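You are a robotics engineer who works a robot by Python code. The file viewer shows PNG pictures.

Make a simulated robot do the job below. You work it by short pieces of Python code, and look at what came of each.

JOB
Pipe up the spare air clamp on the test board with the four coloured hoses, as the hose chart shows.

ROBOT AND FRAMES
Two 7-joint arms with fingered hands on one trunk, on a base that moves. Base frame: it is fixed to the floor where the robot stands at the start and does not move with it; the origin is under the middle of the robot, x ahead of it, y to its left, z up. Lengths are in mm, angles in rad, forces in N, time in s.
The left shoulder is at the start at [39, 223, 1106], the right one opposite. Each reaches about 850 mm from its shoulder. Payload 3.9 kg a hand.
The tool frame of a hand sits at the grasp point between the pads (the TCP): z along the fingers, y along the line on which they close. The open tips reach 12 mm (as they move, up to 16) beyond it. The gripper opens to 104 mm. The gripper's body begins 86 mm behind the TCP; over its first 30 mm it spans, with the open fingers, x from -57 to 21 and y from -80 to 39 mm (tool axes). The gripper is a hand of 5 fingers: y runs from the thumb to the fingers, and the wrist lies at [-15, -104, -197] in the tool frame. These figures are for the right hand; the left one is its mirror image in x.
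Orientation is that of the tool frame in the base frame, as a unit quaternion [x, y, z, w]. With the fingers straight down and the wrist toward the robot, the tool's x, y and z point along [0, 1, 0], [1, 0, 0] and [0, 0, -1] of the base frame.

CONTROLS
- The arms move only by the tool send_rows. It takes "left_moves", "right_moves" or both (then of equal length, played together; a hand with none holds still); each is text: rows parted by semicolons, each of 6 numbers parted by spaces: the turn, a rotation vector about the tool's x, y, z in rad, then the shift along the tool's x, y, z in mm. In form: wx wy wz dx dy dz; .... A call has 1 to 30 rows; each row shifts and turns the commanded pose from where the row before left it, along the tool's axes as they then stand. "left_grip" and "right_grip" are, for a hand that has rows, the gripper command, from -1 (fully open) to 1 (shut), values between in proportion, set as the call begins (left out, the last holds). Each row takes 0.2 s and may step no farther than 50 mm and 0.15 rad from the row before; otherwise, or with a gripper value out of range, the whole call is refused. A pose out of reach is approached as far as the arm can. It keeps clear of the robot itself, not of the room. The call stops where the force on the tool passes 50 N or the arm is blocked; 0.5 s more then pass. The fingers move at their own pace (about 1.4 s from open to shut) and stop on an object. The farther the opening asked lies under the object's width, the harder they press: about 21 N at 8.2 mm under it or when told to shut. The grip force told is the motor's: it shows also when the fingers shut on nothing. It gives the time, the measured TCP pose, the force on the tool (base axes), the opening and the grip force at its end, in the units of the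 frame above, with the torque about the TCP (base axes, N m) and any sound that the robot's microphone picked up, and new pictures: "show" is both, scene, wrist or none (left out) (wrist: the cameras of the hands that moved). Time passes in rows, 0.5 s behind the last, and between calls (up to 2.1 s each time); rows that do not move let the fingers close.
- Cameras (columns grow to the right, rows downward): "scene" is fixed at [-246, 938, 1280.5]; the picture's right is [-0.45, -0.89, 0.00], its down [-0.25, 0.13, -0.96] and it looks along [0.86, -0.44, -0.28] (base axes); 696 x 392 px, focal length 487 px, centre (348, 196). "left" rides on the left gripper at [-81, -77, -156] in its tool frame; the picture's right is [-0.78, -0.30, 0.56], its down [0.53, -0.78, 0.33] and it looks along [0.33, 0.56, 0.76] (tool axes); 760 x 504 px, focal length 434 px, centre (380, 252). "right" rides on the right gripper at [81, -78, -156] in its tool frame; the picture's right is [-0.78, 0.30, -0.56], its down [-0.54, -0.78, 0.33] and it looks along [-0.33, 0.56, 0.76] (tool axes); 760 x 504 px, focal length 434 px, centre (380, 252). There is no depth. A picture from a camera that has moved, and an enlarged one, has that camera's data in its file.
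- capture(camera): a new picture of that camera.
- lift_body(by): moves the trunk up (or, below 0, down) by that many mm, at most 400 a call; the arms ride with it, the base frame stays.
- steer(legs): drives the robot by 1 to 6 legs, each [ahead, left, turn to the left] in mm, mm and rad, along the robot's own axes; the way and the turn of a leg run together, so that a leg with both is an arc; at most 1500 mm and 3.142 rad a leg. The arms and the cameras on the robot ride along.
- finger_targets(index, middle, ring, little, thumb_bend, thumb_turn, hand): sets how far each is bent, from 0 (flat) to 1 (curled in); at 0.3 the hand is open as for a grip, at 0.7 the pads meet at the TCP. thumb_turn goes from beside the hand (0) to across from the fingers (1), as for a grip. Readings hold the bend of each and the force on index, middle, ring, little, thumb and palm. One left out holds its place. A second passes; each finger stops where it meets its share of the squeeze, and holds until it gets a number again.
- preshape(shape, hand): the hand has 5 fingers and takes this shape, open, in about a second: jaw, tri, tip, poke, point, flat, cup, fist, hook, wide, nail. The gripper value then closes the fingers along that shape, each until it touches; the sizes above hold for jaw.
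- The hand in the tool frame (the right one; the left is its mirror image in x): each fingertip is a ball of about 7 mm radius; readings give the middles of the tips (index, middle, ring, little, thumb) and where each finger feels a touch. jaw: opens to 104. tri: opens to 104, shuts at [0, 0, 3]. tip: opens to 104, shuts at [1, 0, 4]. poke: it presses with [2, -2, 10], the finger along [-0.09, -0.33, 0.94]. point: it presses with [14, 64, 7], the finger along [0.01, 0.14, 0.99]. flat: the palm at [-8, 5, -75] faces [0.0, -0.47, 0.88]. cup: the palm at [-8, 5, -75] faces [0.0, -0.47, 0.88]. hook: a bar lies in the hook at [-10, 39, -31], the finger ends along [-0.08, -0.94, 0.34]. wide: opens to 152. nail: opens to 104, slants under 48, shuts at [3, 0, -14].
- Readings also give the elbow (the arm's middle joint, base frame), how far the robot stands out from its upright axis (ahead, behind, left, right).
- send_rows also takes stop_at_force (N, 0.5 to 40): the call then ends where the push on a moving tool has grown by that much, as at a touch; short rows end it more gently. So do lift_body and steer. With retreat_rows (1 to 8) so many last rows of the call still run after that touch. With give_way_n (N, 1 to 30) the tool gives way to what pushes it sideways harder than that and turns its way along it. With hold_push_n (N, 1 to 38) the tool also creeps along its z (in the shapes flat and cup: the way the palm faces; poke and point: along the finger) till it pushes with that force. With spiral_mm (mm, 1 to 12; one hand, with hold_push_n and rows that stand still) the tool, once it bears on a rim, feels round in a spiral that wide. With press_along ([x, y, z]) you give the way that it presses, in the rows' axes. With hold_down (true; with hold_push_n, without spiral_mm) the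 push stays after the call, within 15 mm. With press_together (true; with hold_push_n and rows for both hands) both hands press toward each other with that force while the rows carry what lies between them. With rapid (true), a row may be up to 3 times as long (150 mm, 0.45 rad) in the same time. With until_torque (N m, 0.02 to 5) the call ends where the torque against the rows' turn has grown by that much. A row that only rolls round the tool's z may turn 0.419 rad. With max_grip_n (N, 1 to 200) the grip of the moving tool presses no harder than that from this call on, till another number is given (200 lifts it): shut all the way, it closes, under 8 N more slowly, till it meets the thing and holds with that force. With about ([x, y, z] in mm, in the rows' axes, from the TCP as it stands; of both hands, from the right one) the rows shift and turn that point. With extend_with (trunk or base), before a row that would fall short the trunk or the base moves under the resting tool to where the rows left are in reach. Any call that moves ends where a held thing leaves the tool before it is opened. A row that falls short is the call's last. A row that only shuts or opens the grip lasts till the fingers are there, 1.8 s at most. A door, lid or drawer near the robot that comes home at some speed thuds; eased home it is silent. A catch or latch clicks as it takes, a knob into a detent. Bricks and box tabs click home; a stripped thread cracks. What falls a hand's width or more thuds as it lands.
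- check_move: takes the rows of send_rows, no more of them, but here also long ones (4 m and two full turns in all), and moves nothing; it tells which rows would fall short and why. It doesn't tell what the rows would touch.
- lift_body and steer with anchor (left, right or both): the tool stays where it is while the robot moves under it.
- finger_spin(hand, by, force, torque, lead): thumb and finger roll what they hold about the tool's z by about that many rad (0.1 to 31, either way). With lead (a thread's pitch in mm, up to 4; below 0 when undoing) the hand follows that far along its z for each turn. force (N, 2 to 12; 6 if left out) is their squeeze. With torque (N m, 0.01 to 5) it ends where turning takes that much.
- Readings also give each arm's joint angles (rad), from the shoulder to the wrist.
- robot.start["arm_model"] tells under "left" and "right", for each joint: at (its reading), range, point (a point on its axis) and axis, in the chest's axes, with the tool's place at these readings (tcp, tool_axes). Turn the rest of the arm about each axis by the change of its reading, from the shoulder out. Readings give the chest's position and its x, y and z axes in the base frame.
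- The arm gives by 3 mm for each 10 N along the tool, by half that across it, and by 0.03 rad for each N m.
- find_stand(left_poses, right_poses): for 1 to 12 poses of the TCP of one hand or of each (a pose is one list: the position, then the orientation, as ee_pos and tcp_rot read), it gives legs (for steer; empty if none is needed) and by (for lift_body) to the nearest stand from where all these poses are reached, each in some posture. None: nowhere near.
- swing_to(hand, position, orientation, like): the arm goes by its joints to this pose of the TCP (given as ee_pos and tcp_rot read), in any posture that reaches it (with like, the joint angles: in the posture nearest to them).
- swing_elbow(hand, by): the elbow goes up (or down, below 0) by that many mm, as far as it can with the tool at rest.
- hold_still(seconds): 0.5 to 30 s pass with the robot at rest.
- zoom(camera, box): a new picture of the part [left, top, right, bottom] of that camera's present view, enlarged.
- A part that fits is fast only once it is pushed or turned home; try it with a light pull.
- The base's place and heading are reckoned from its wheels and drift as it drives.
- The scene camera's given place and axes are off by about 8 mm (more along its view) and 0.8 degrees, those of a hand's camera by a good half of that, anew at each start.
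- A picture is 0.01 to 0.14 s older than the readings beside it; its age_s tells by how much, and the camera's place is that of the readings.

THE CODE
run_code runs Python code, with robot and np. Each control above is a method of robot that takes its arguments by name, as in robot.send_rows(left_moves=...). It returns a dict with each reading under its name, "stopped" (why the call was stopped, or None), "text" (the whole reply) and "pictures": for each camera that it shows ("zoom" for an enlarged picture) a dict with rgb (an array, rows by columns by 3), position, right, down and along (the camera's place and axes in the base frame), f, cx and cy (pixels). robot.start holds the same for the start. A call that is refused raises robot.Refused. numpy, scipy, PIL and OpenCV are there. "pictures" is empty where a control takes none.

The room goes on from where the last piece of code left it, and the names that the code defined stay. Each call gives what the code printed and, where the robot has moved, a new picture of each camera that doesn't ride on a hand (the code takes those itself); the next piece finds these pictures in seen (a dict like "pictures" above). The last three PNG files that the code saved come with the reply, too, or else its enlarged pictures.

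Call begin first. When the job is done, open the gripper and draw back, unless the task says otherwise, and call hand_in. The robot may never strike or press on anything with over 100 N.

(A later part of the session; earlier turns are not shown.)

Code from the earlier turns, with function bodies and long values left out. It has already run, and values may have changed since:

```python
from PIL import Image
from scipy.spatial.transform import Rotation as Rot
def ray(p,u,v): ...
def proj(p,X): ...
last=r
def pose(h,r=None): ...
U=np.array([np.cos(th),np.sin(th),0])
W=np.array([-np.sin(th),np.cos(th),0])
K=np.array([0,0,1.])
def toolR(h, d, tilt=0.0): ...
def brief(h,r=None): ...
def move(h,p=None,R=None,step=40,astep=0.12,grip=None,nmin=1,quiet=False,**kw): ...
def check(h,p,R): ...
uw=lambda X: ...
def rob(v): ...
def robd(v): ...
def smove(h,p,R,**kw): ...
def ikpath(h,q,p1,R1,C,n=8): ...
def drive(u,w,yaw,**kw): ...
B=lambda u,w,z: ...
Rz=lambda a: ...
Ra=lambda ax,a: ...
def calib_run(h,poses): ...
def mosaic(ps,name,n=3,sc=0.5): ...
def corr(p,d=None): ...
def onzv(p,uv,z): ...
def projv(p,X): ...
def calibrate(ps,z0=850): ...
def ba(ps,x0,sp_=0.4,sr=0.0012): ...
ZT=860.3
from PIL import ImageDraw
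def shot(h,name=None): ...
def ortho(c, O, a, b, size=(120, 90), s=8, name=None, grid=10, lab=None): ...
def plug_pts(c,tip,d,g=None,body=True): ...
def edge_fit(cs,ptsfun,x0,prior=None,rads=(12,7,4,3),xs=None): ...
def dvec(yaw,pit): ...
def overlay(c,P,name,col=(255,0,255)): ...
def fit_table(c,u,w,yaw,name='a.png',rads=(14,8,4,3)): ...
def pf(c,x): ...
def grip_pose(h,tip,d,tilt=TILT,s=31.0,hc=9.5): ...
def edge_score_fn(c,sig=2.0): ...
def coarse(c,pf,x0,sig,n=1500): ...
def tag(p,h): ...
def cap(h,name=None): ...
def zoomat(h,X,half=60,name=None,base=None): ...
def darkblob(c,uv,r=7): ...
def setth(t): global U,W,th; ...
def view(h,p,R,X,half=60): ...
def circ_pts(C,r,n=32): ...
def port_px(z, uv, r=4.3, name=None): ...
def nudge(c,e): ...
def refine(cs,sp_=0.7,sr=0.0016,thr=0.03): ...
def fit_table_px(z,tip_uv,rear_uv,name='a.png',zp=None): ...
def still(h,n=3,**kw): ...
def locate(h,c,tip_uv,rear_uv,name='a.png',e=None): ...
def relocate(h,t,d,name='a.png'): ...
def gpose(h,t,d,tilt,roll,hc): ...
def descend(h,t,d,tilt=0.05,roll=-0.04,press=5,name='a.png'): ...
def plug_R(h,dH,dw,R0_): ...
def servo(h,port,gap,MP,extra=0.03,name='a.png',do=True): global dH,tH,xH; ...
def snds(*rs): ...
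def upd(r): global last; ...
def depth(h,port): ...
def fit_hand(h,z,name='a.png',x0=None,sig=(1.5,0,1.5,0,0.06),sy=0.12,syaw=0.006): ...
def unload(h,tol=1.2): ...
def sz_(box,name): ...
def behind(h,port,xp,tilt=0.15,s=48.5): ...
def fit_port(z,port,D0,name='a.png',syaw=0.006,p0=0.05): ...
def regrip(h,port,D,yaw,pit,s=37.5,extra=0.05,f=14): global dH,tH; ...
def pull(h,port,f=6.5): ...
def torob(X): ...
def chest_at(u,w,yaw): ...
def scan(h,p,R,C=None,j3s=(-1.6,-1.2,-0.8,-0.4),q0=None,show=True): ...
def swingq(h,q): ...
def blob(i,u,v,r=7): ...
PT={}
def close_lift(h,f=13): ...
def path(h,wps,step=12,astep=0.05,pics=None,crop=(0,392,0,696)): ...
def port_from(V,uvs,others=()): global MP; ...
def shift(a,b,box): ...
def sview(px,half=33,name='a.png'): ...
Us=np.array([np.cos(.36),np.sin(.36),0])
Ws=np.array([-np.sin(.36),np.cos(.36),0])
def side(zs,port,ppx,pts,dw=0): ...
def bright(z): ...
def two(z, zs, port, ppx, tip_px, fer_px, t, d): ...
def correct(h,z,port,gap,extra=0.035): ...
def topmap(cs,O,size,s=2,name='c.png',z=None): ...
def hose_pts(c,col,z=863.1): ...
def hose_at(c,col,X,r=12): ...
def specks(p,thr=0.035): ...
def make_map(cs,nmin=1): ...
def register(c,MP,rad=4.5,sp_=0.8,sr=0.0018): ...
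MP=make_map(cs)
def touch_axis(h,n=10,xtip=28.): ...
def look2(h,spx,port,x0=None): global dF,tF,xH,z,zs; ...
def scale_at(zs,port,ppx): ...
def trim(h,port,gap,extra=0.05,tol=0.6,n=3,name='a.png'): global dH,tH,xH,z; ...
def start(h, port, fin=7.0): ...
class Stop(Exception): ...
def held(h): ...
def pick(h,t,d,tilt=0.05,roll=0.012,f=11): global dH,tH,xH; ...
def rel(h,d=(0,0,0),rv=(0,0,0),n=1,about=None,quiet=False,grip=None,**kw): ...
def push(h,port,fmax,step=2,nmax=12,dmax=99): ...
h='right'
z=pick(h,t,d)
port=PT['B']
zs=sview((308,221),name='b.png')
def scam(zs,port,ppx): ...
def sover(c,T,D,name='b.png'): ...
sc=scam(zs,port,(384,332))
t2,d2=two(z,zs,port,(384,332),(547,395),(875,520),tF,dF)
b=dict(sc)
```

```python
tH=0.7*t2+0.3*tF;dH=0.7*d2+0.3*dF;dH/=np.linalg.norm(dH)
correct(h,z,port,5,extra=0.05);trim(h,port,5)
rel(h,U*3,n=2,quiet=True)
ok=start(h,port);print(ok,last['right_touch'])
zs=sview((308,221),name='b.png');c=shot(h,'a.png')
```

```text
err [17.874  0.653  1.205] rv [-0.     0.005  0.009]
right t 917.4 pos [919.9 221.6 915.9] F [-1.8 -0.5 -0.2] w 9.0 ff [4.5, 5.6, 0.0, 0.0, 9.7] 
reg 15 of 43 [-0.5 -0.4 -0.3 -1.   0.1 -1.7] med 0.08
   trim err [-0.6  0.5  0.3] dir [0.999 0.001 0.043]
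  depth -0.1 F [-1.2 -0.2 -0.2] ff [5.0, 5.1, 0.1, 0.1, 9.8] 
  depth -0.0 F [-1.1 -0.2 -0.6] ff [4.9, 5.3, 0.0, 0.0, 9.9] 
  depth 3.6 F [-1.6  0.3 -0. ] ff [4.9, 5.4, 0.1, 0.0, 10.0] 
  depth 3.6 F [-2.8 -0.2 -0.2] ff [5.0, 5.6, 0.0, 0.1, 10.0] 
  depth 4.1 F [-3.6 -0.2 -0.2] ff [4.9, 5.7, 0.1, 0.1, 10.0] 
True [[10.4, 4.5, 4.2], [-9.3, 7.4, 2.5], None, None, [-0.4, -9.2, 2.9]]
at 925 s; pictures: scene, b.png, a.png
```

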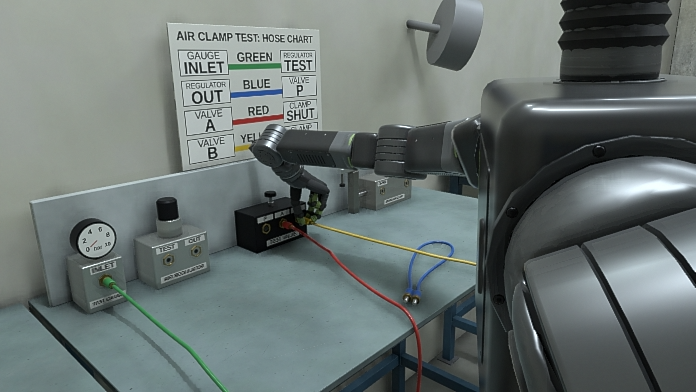

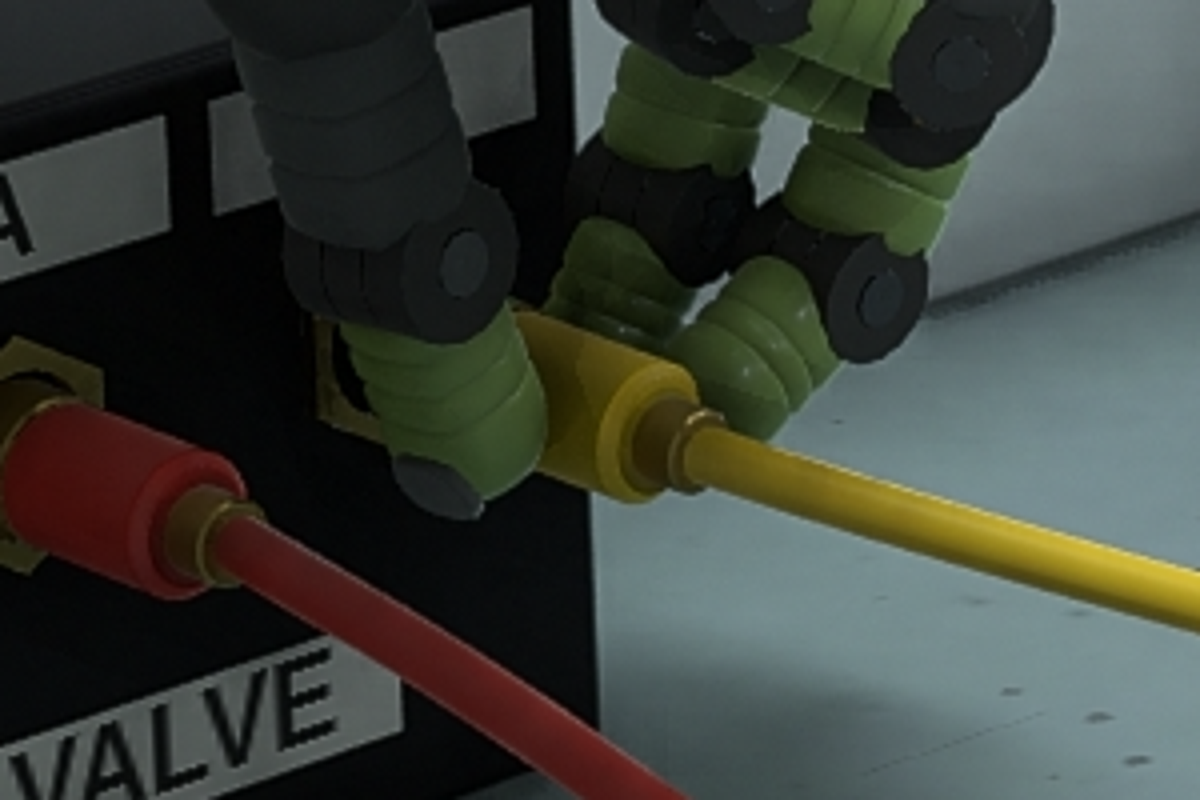

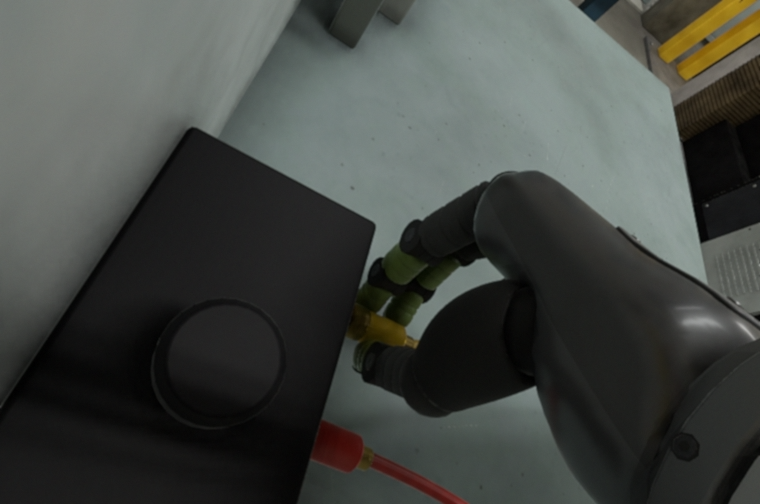

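```python
e=register(c,MP);z=nudge(zoomat(h,pose(h)[0]+U*12,65,None,c),e)
x=fit_port(bright(z),port,3.0,name='a.png',syaw=0.02,p0=0.04)
print(uw(z['tp']+z['tR']@tH-port))
tq,dq,xq=fit_hand(h,bright(z),x0=[-2.5,-2.5,3,-0.09,0.05],sy=0.25,syaw=0.012,name='b.png');print(uw(z['tp']+z['tR']@tq-port))
```

```text
reg 13 of 41 [-1.  -0.3 -0.1  0.9  1.7 -0.4] med 0.13
in port [ 3.084 -0.051  0.099  0.029  0.071] score 0.37 med 0.08
[ 3.452 -0.737 -0.447]
in hand [-3.383 -1.84   3.82  -0.083  0.094] score 0.39 med 0.01 tip [27.374 -4.395  6.724]
[ 1.951 -1.643 -3.101]
at 925 s; pictures: a.png, b.png
```

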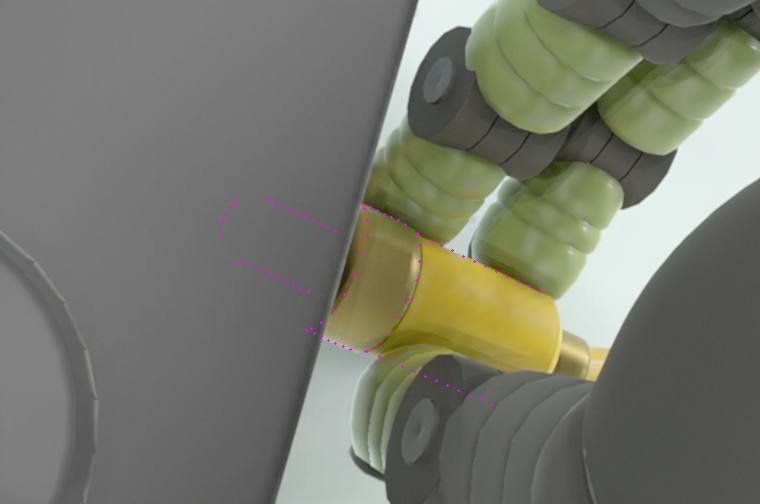

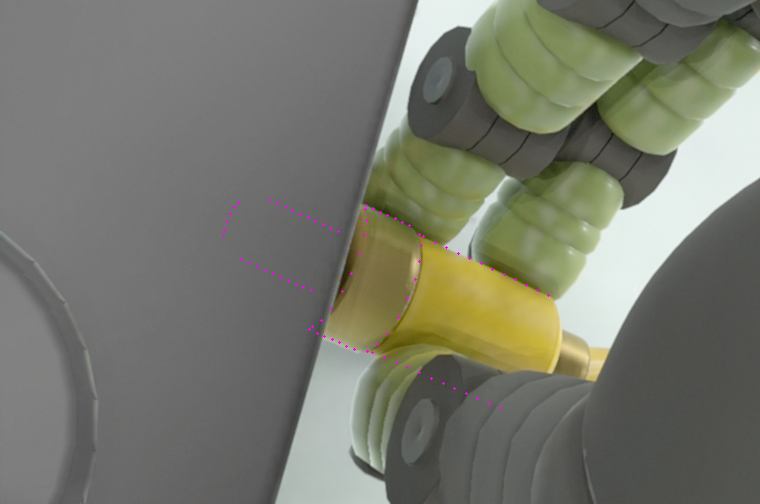

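```python
still(h,4,grip=1,max_grip_n=200)
ok=push(h,port,9.5,step=1.8,nmax=6,dmax=11);print(ok,last['right_touch'])
zs=sview((308,221),name='b.png')
```

```text
right t 925.4 pos [928.5 221.8 916.8] Fm [-3.7  0.3 -0.6] w 8.1 ff [10.2, 10.4, 0.0, 0.0, 20.4] [[7.4, 4.7, 4.1], [-10.6, 7.6, 2.8], None, None, [-0.4, -8.9, 2.8]] 
  depth 4.8 F [-5.8  0.3 -0.8] ff [10.3, 10.6, 0.0, 0.1, 20.5, 0.1] T [-0.    0.04  0.02] [] 
  depth 7.3 F [-7.4  0.3 -0.7] ff [10.3, 10.9, 0.0, 0.0, 20.6, 0.0] T [0.   0.01 0.04] [] 
  depth 8.0 F [-7.2  0.3 -0.2] ff [10.3, 10.8, 0.0, 0.1, 20.6, 0.0] T [0.   0.01 0.06] [] 
  depth 11.0 F [-7.5 -0.2  0.8] ff [10.0, 11.4, 0.0, 0.0, 21.3, 0.1] T [-0.04 -0.01  0.03] [] 
  depth 10.0 F [-9.7 -0.   0.4] ff [10.2, 11.6, 0.0, 0.0, 21.8, 0.0] T [-0.01  0.    0.03] [] 
False [[9.3, 5.8, 4.3], [-10.9, 7.2, 2.8], None, None, [-2.5, -8.8, 3.4]]
at 932 s; pictures: scene, b.png
```

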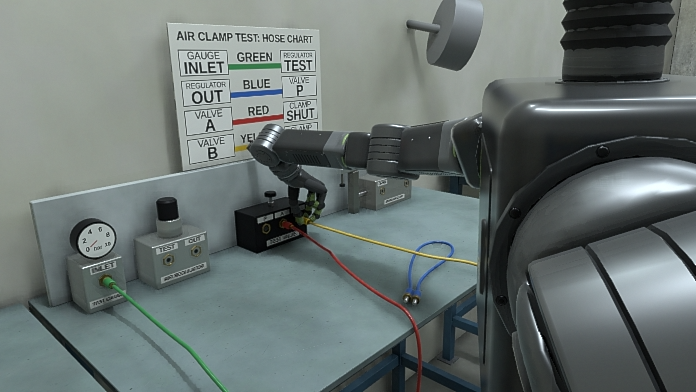

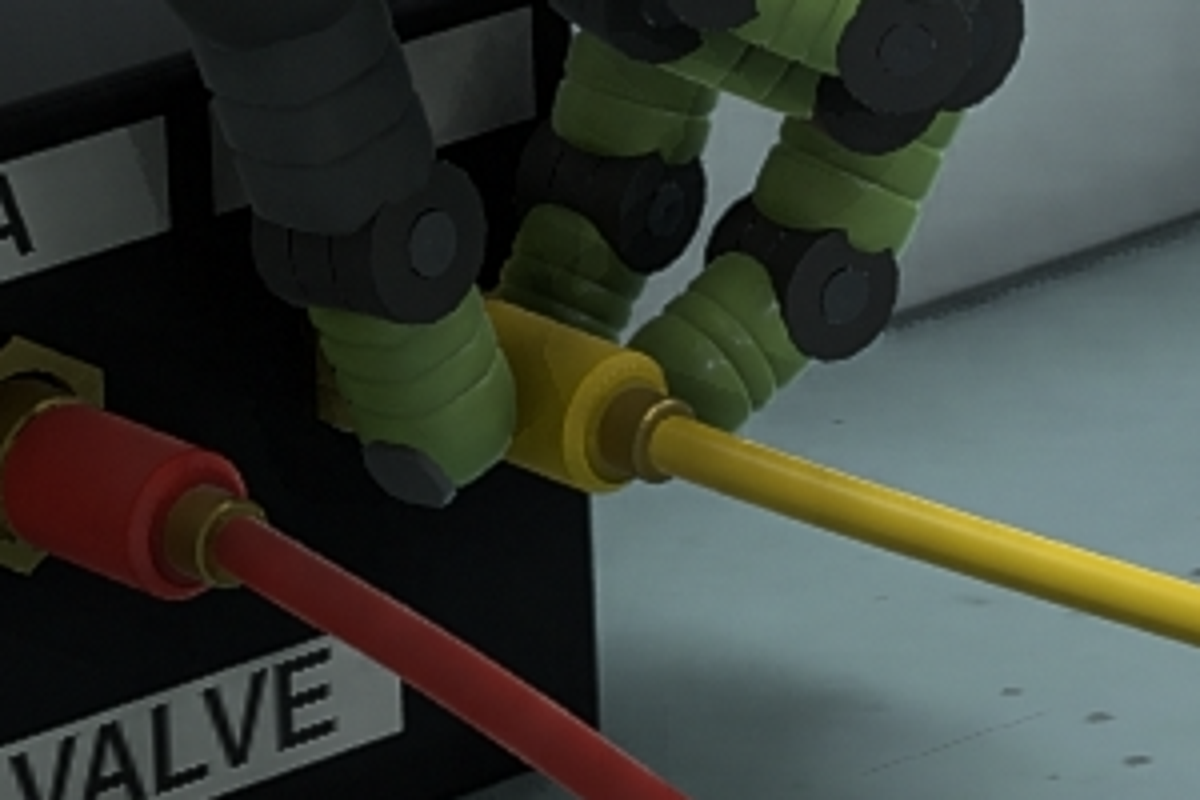

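```python
ok=push(h,port,12.3,step=1.6,nmax=3,dmax=14);print(ok,last['right_touch'])
zs=sview((308,221),name='b.png')
c=shot(h);e=register(c,MP);z=nudge(zoomat(h,pose(h)[0]+U*12,65,None,c),e)
x=fit_port(bright(z),port,7.0,name='a.png',syaw=0.03,p0=0.04)
```

```text
depth 13.2 F [-10.7  -0.3   1. ] ff [10.6, 10.8, 0.0, 0.0, 21.2, 0.0] T [0.06 0.03 0.04] [] 
  depth 13.6 F [-13.1   0.6   0.7] ff [10.4, 10.7, 0.0, 0.0, 22.4, 0.0] T [0.02 0.05 0.09] [] 
False [[5.9, 4.8, 3.9], [-7.3, 6.0, 3.1], None, None, [-1.8, -9.1, 2.9]]
reg 11 of 35 [-1.6 -0.9 -0.1  0.2  2.  -0.8] med 0.1
in port [ 2.414  0.194 -0.346 -0.05  -0.103] score 0.21 med 0.0
at 934 s; pictures: scene, b.png, a.png
```

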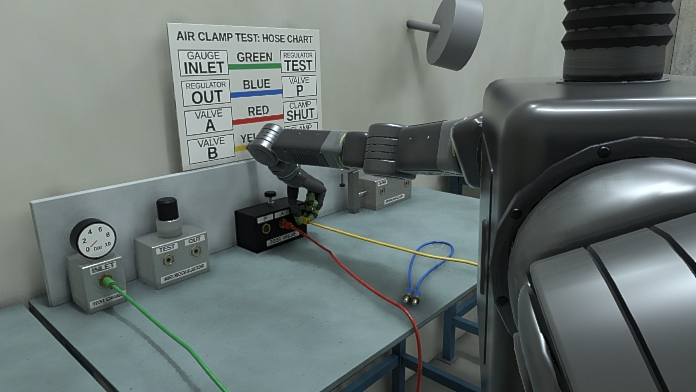

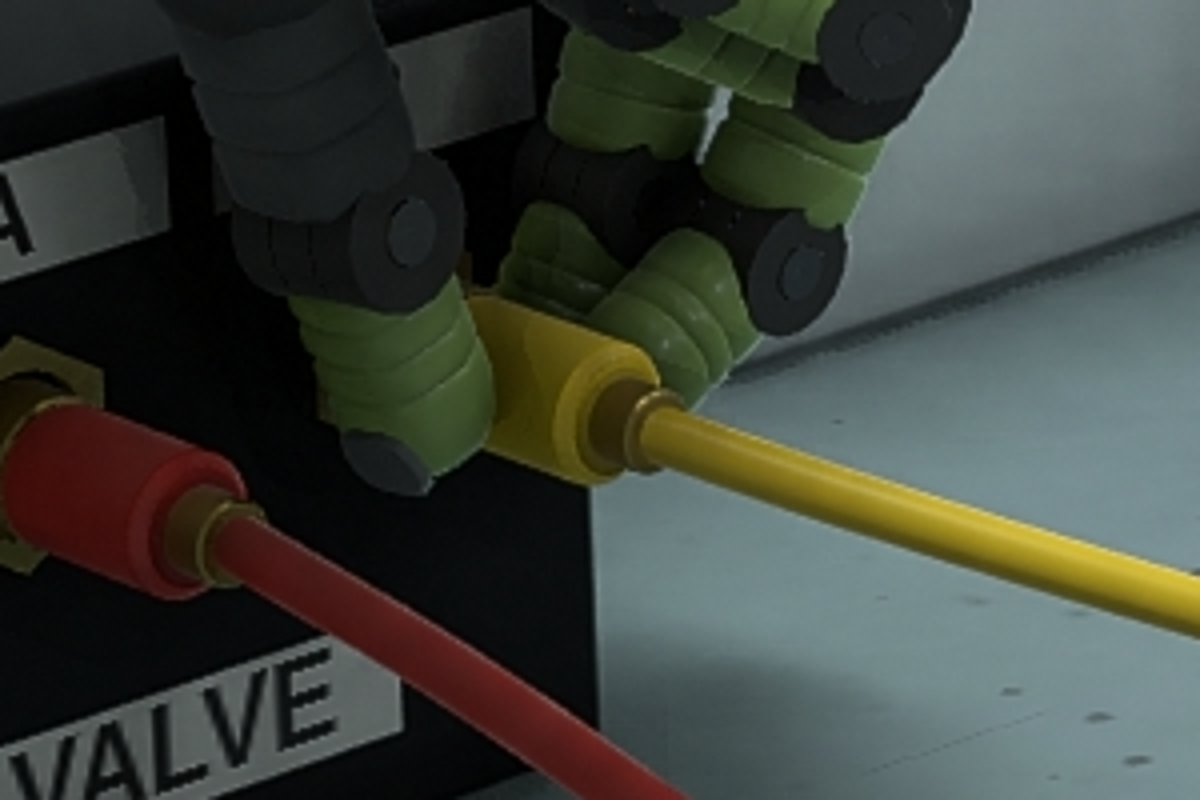

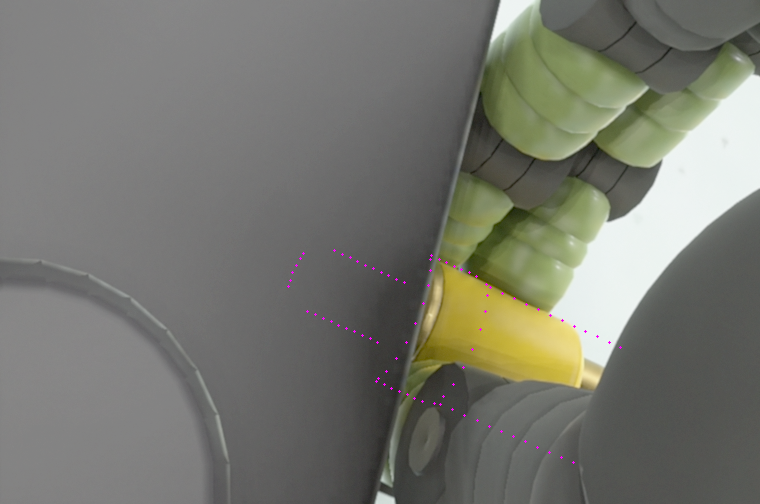

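```python
unload(h);still(h,4,grip=0.6)
zs=sview((308,221),name='a.png')
Rr=toolR(h,dvec(-0.04,0),0.088)
move(h,B(923.3,223.0,917.1),Rr,step=3.5,astep=0.03,quiet=True);still(h,2)
zs=sview((308,221),name='b.png')
c=shot(h);e=register(c,MP);z=nudge(zoomat(h,pose(h)[0]+U*12,65,None,c),e);print(uw(z['tp']))
x=fit_port(bright(z),port,7.5,name='c.png',syaw=0.03,p0=0.04)
```

```text
unloaded [-0.3  1.1  1.9] [936.801 221.287 917.5  ]
right t 940.7 pos [937.  220.6 916.8] Fm [ 0.5 -0.1  0.5] w 20.4 ff [0.0, 0.0, 0.0, 0.1, 0.1] None 
right t 942.4 pos [923.3 222.4 916.6] Fm [-0.1  0.1  0.1] w 20.4 ff [0.1, 0.0, 0.1, 0.1, 0.1] None 
reg 11 of 40 [-0.4  0.7 -1.7  1.7  0.8 -0.1] med 0.11
[922.051 223.361 916.494]
in port [ 0.883 -0.027 -0.038  0.028  0.148] score 0.41 med 0.18
at 942 s; pictures: scene, a.png, b.png, c.png
```

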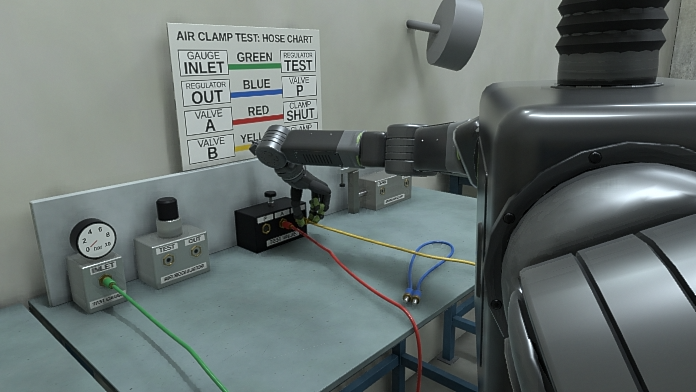

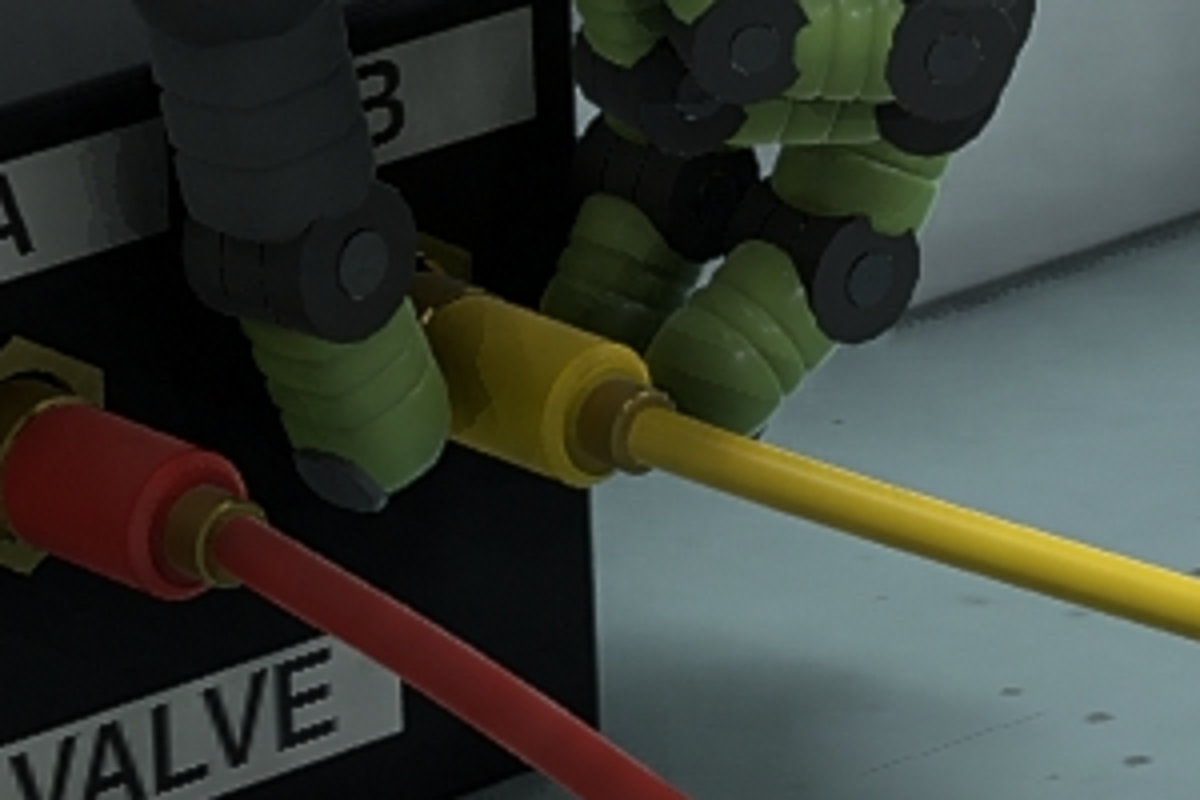

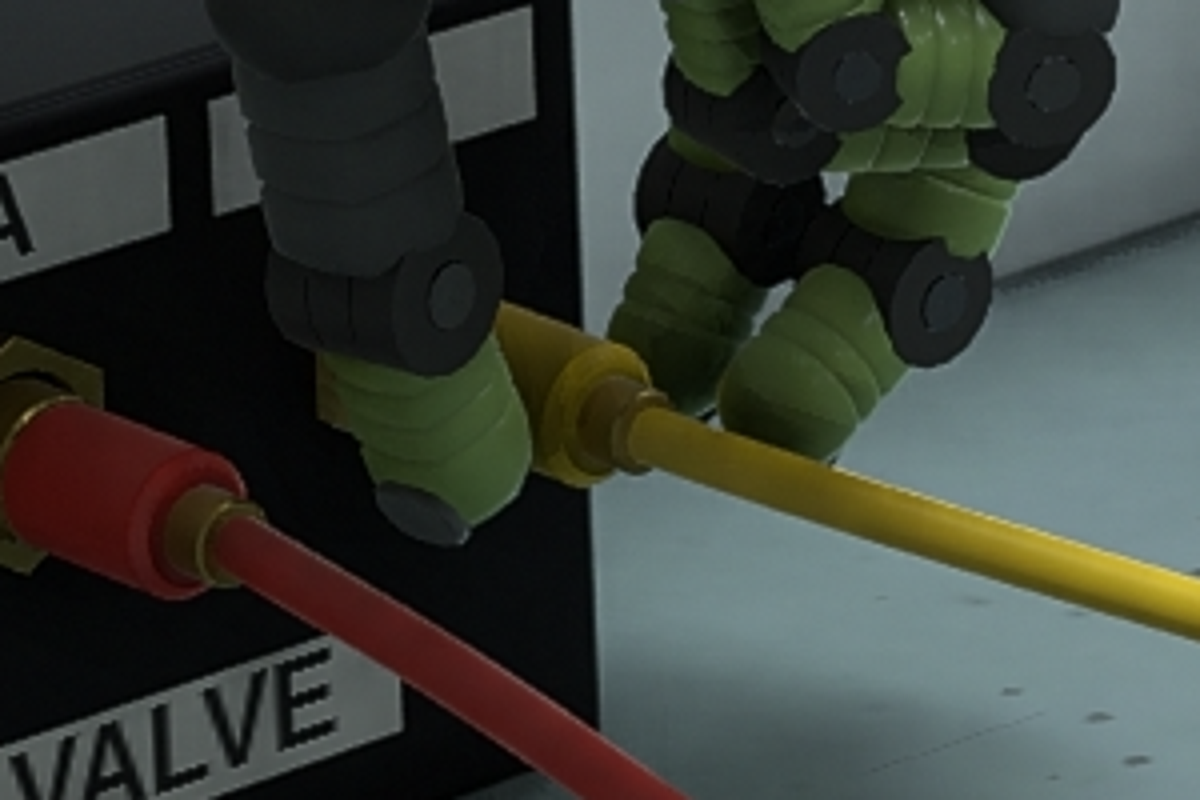

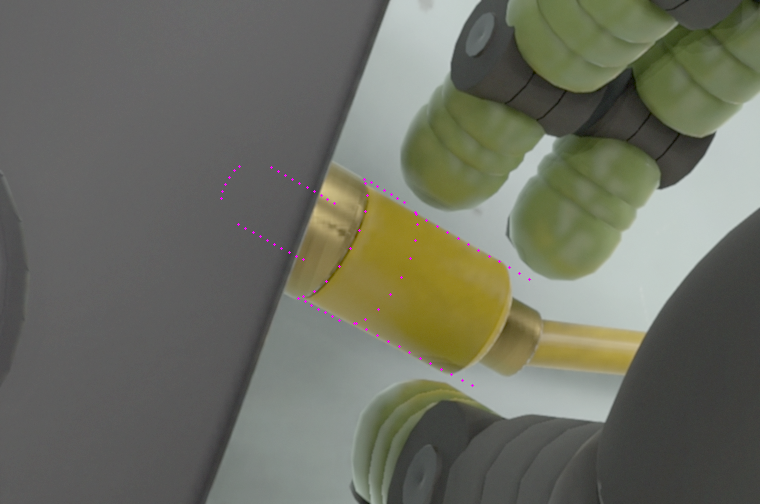

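```python
rel(h,W*1.5+U*0.3,n=2,quiet=True)
still(h,6,grip=1,max_grip_n=14);print(last['right_fingertips'])
still(h,4,grip=1,max_grip_n=200);print(last['right_fingertips'])
zs=sview((308,221),name='a.png')
p,R=pose(h);tH=R.T@(port+U*7.5-p)
ok=push(h,port,22,step=2,nmax=10,dmax=16)
print(ok,last['right_touch'],uw(pose(h)[0]))
zs=sview((308,221),name='b.png')
```

```text
right t 944.9 pos [921.9 224.8 917.7] Fm [-0.3 -1.1  0. ] w 7.8 ff [7.7, 4.8, 0.1, 0.0, 13.2] [[8.4, 7.8, 3.6], [-8.1, 5.2, 4.2], None, None, [0.1, -7.8, 3.2]] 
[[8.2, 12.3, 4.0], [-9.4, 9.9, 3.6], [-24.8, -7.4, -63.3], [-36.4, -8.5, -69.0], [-0.4, -12.6, 3.0]]
right t 945.8 pos [922.7 224.5 916.4] Fm [-1.  -0.9  0.3] w 7.2 ff [11.4, 6.5, 0.0, 0.1, 19.6] [[10.4, 8.0, 3.8], [-8.2, 6.1, 3.7], None, None, [0.2, -6.3, 3.0]] 
[[8.5, 12.1, 4.2], [-9.5, 9.8, 4.3], [-24.8, -5.5, -64.1], [-36.6, -6.3, -70.0], [-0.1, -11.7, 3.2]]
  depth 7.6 F [-4.8 -1.   0.3] ff [10.7, 7.6, 0.0, 0.1, 19.8, 0.1] T [-0.01  0.    0.02] [] 
  depth 8.7 F [-7.8 -1.6 -0.2] ff [10.9, 8.6, 0.1, 0.0, 19.9, 0.1] T [-0.01  0.06 -0.03] [] 
  depth 10.1 F [-9.3 -1.   0.2] ff [10.6, 9.1, 0.0, 0.0, 20.5, 0.1] T [-0.02  0.05 -0.02] [] 
  depth 11.6 F [-10.5  -1.    0.4] ff [10.2, 10.0, 0.0, 0.1, 20.2, 0.0] T [ 0.01  0.05 -0.04] [] 
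  depth 11.8 F [-13.4  -2.1   0.1] ff [10.1, 11.9, 0.1, 0.0, 19.5, 0.0] T [ 0.    0.06 -0.07] [] 
  depth 12.7 F [-17.   -2.4  -0.2] ff [9.9, 13.2, 0.0, 0.0, 19.4, 0.0] T [ 0.02  0.07 -0.08] [] 
  NEW heard snap
  depth 18.0 F [-12.4  -2.9   0.3] ff [10.5, 12.7, 0.0, 0.0, 19.2, 0.1] T [-0.05  0.05 -0.08] ['heard: snap'] 
True [[9.1, 8.1, 4.1], [-9.1, 6.8, 4.3], None, None, [-4.6, -5.9, 2.4]] [933.255 221.251 917.4  ]
at 954 s; pictures: scene, a.png, b.png
```

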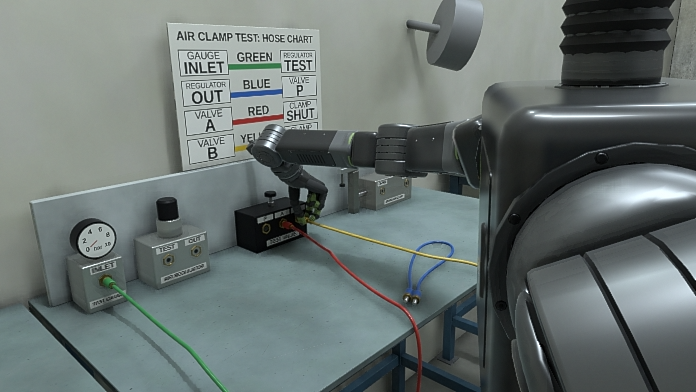

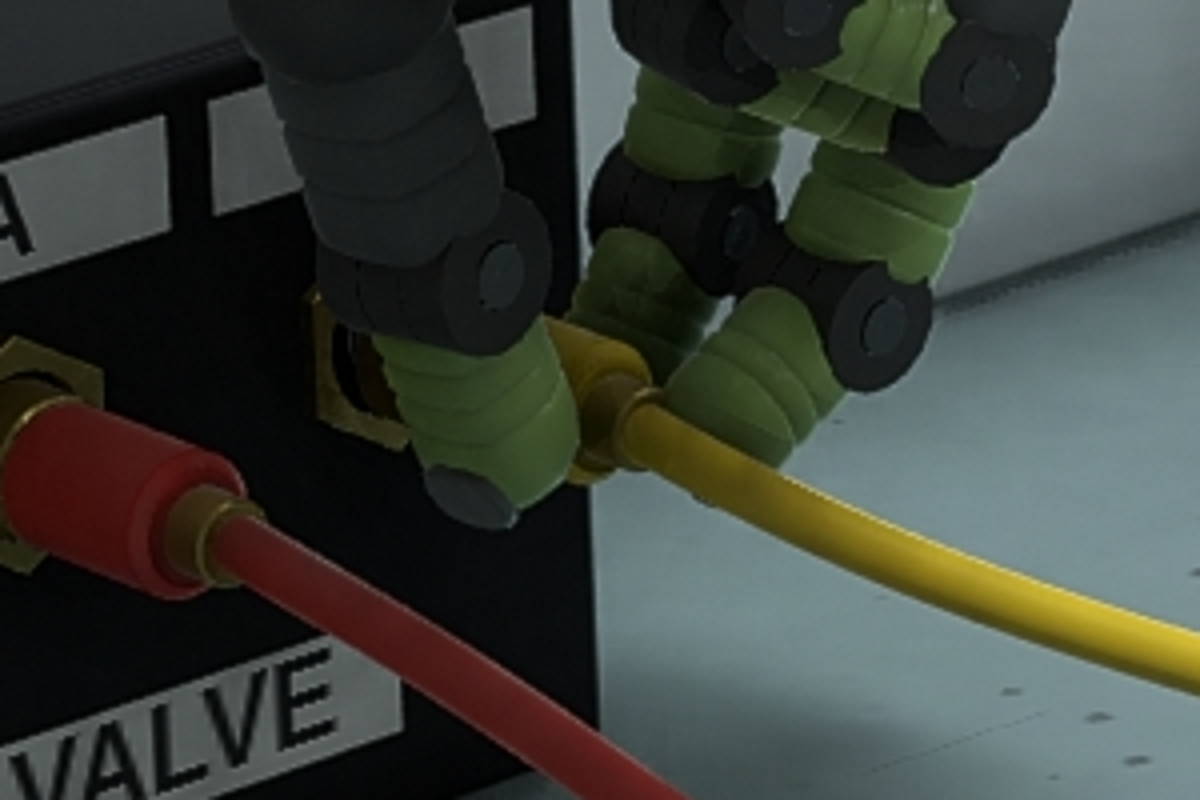

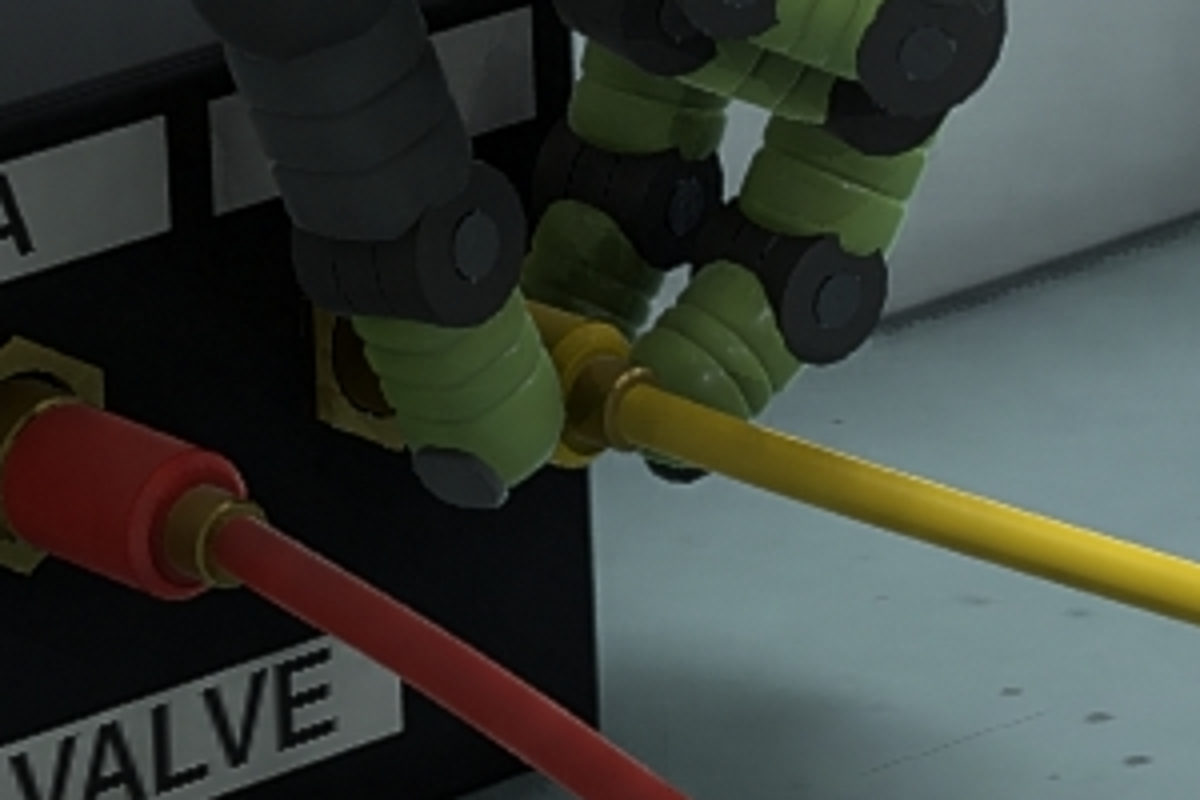

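```python
unload(h);pull(h,port);unload(h)
still(h,4,grip=0.5)
p,R=pose(h)
move(h,p+K*25-U*3,R,step=6,quiet=True)
move(h,p+K*120-U*50,R,step=20)
zs=sview((308,221),name='b.png')
cs=[]
for u,w,z_,yaw in ((740,130,1120,0.9),(620,200,1120,1.4)):
    if smove(h,B(u,w,z_),toolR(h,dvec(yaw,0),0.0),step=25,astep=0.08,quiet=True) is None: continue
    upd(robot.hold_still(seconds=0.7));cs.append(shot(h,'a.png' if yaw<1 else 'c.png'))
brief(h)
```

```text
unloaded [ 0.5 -2.3  0.6] [930.765 223.701 918.   ]
  pull depth 14.7 [ 2.9 -2.8  0.4] []
  pull depth 15.0 [ 5.1 -2.3  0.2] []
  pull depth 14.6 [ 7.7 -2.8  0.8] []
unloaded [ 0.4 -0.5  0.5] [930.518 225.294 917.8  ]
right t 967.9 pos [929.5 225.2 916.4] Fm [-0.1 -0.1 -0. ] w 27.1 ff [0.0, 0.1, 0.0, 0.0, 0.1] None 
right t 971.2 pos [741.6, 522.7, 1036.8] F [-0.1, 1.2, -0.1] w 27.1 g 0.2 ff [0.1, 0.0, 0.1, 0.0, 0.1, 0.1] q [1.361, 1.23, -1.063, 1.23, 0.737, -2.002, 1.901] stop: None
right t 977.4 pos [508.9, 407.9, 1120.5] F [-0.6, 0.3, -0.4] w 27.1 g 0.3 ff [0.1, 0.0, 0.0, 0.1, 0.1, 0.0] q [1.557, 2.335, -1.049, 2.231, 1.529, -1.405, 0.614] stop: None
at 977 s; pictures: scene, b.png, a.png, c.png
```

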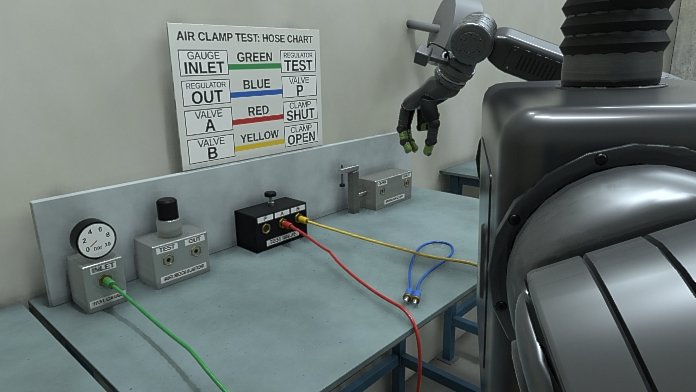

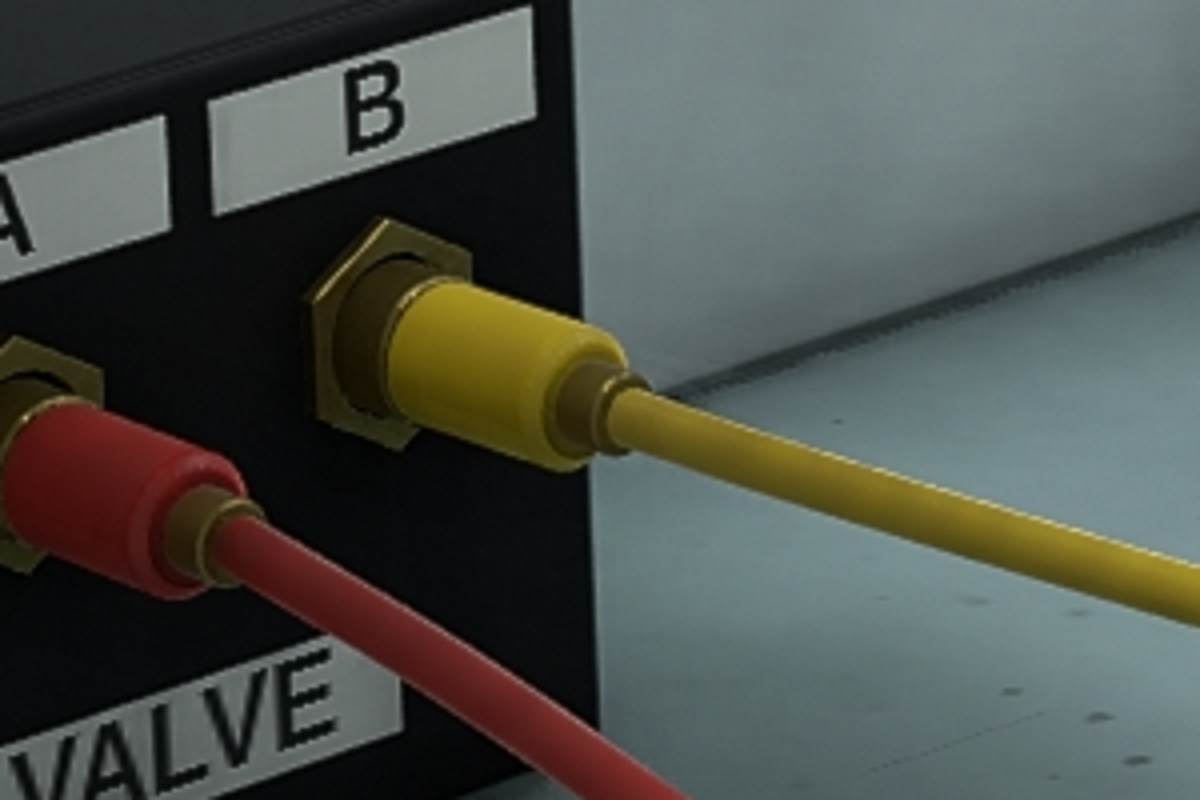

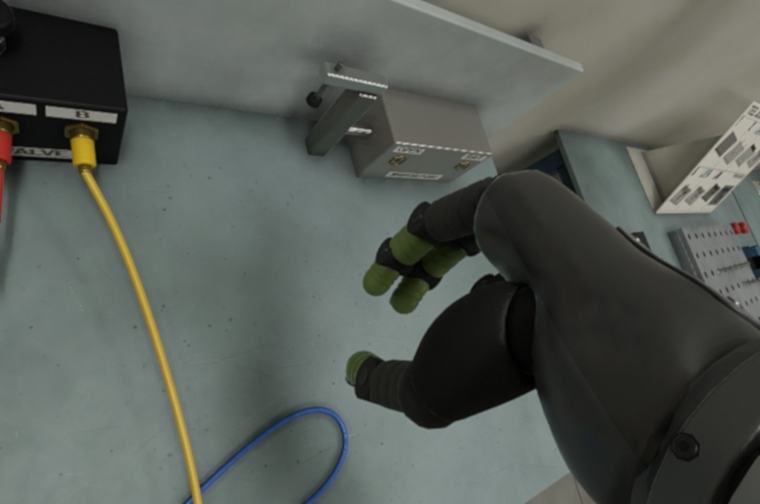

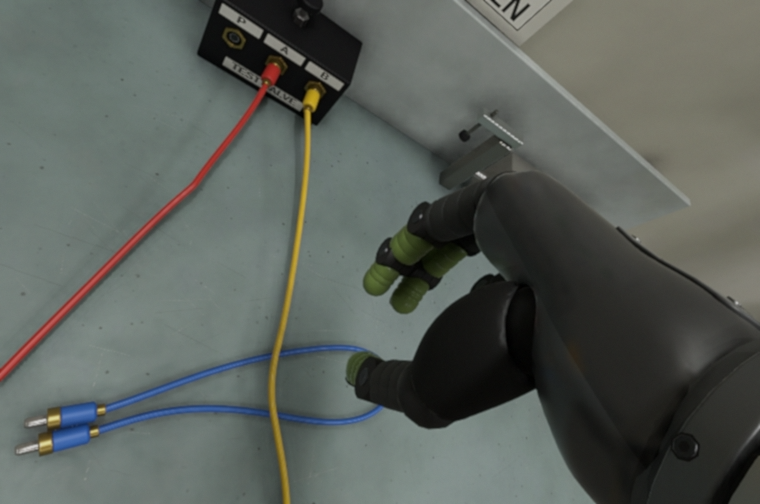

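```python
c=cs[-1]
topmap(cs,B(640,230,ZT+3),(520,330),s=2.2,name='c.png')
tb,db=locate(h,c,(27,425),(97,411),name='a.png');tf,df=locate(h,c,(15,451),(90,432),name='b.png')
for u,w,yaw in ((600,240,1.57),(580,310,1.7),(630,300,1.3),(620,290,1.57)):
    print(u,w,yaw,check(h,B(u,w,874),toolR(h,dvec(yaw,0),0.05))[:200])
```

```text
plug [556.267 323.918   2.009   0.009   0.013] score 0.77 med 0.24
plug [539.041 321.082   2.054   0.009   0.02 ] score 0.69 med 0.17
600 240 1.57 every row is in reach
right fingertips at the last pose, as now bent (base frame): [[489.0, 455.0, 870.0], [496.0, 439.0, 869.0], [477.0, 411.0, 929.0], [480.0, 400.0, 934.0], [454.0, 432.0, 871.0]]
580 310 1.7 every row is in reach
right fingertips at the last pose, as now bent (base frame): [[443.0, 515.0, 870.0], [452.0, 500.0, 870.0], [437.0, 470.0, 929.0], [441.0, 459.0, 934.0], [411.0, 488.0, 871.0]]
630 300 1.3 every row is in reach
right fingertips at the last pose, as now bent (base frame): [[499.0, 517.0, 870.0], [502.0, 499.0, 869.0], [476.0, 478.0, 929.0], [476.0, 466.0, 934.0], [459.0, 504.0, 871.0]]
620 290 1.57 every row is in reach
right fingertips at the last pose, as now bent (base frame): [[490.0, 509.0, 870.0], [497.0, 492.0, 869.0], [478.0, 465.0, 929.0], [481.0, 454.0, 934.0], [455.0, 486.0, 871.0]]
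at 977 s; pictures: scene, c.png, a.png, b.png
```

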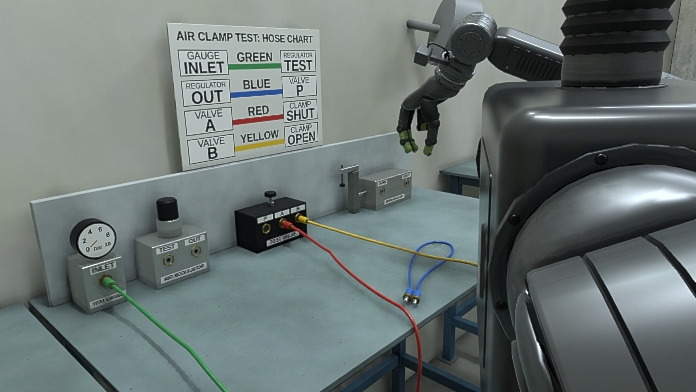

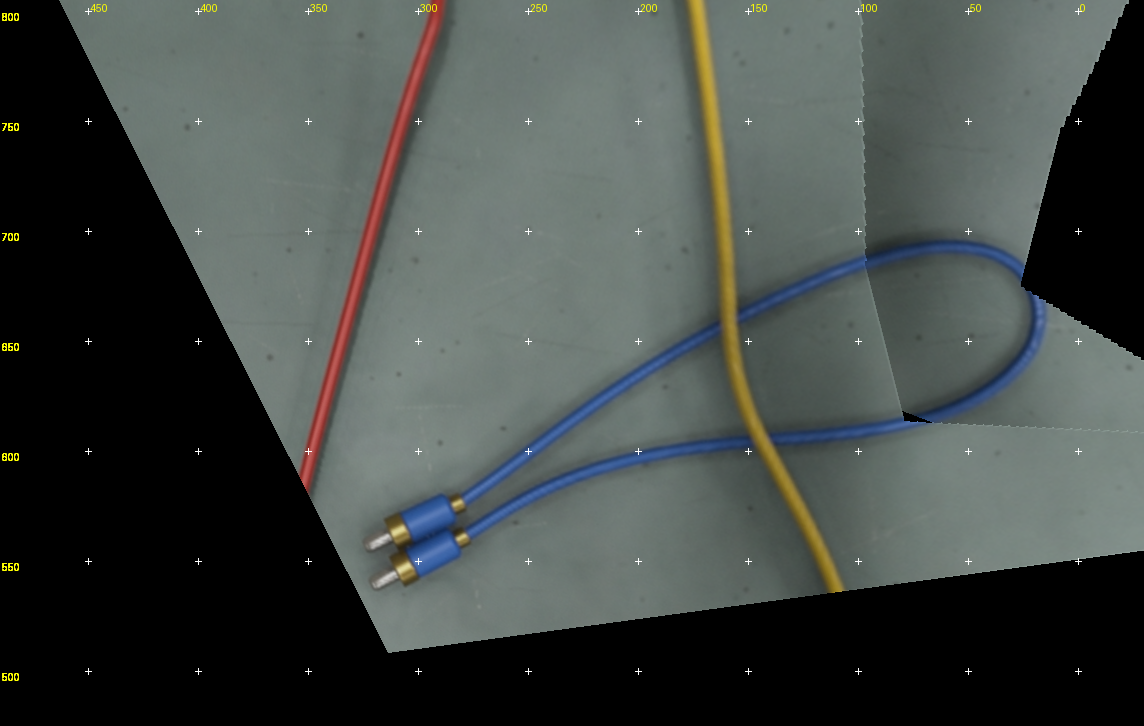

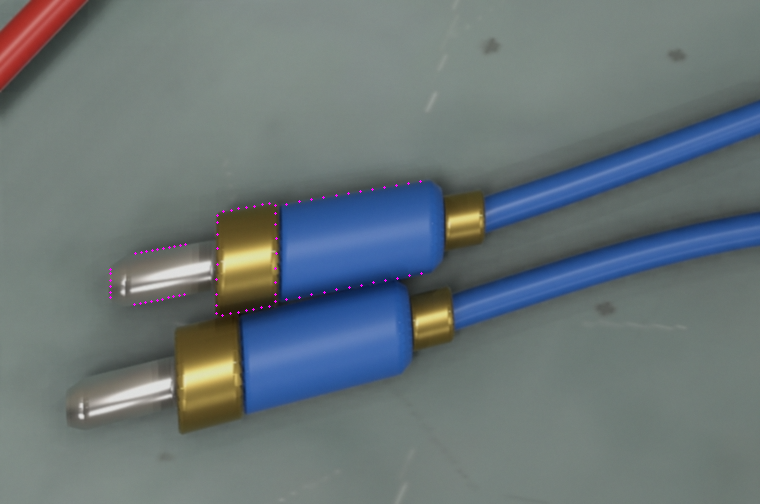

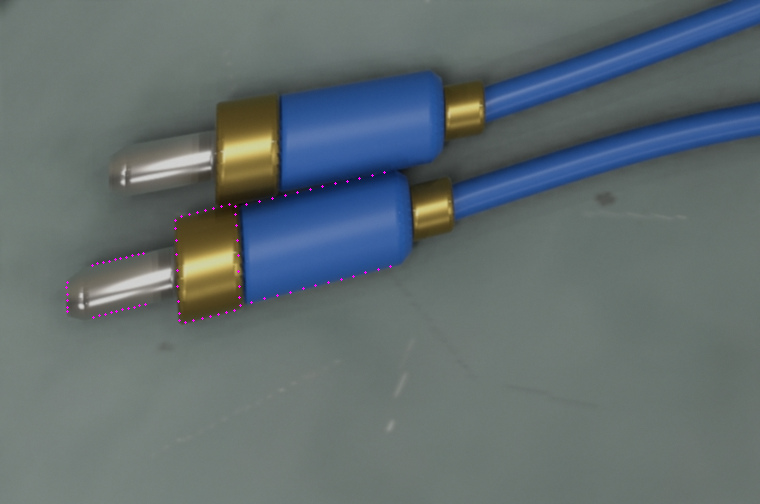

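```python
Rb=toolR(h,dvec(1.85,0),0.0)@Rot.from_rotvec([-0.09,0,0]).as_matrix();thv=np.array([0,-20.8,2.7])
X=B(610.5,214,ZT+8);p=X-Rb@thv
smove(h,p+K*50,Rb,step=20,astep=0.08,quiet=True);smove(h,p+K*12,Rb,step=8,quiet=True);upd(robot.hold_still(seconds=0.6))
c=shot(h,'a.png');print(uw(c['tp']+c['tR']@thv))
topmap([c],B(600,260,ZT+3),(200,140),s=4,name='b.png')
```

```text
[609.155 214.295 880.656]
at 982 s; pictures: scene, a.png, b.png
```

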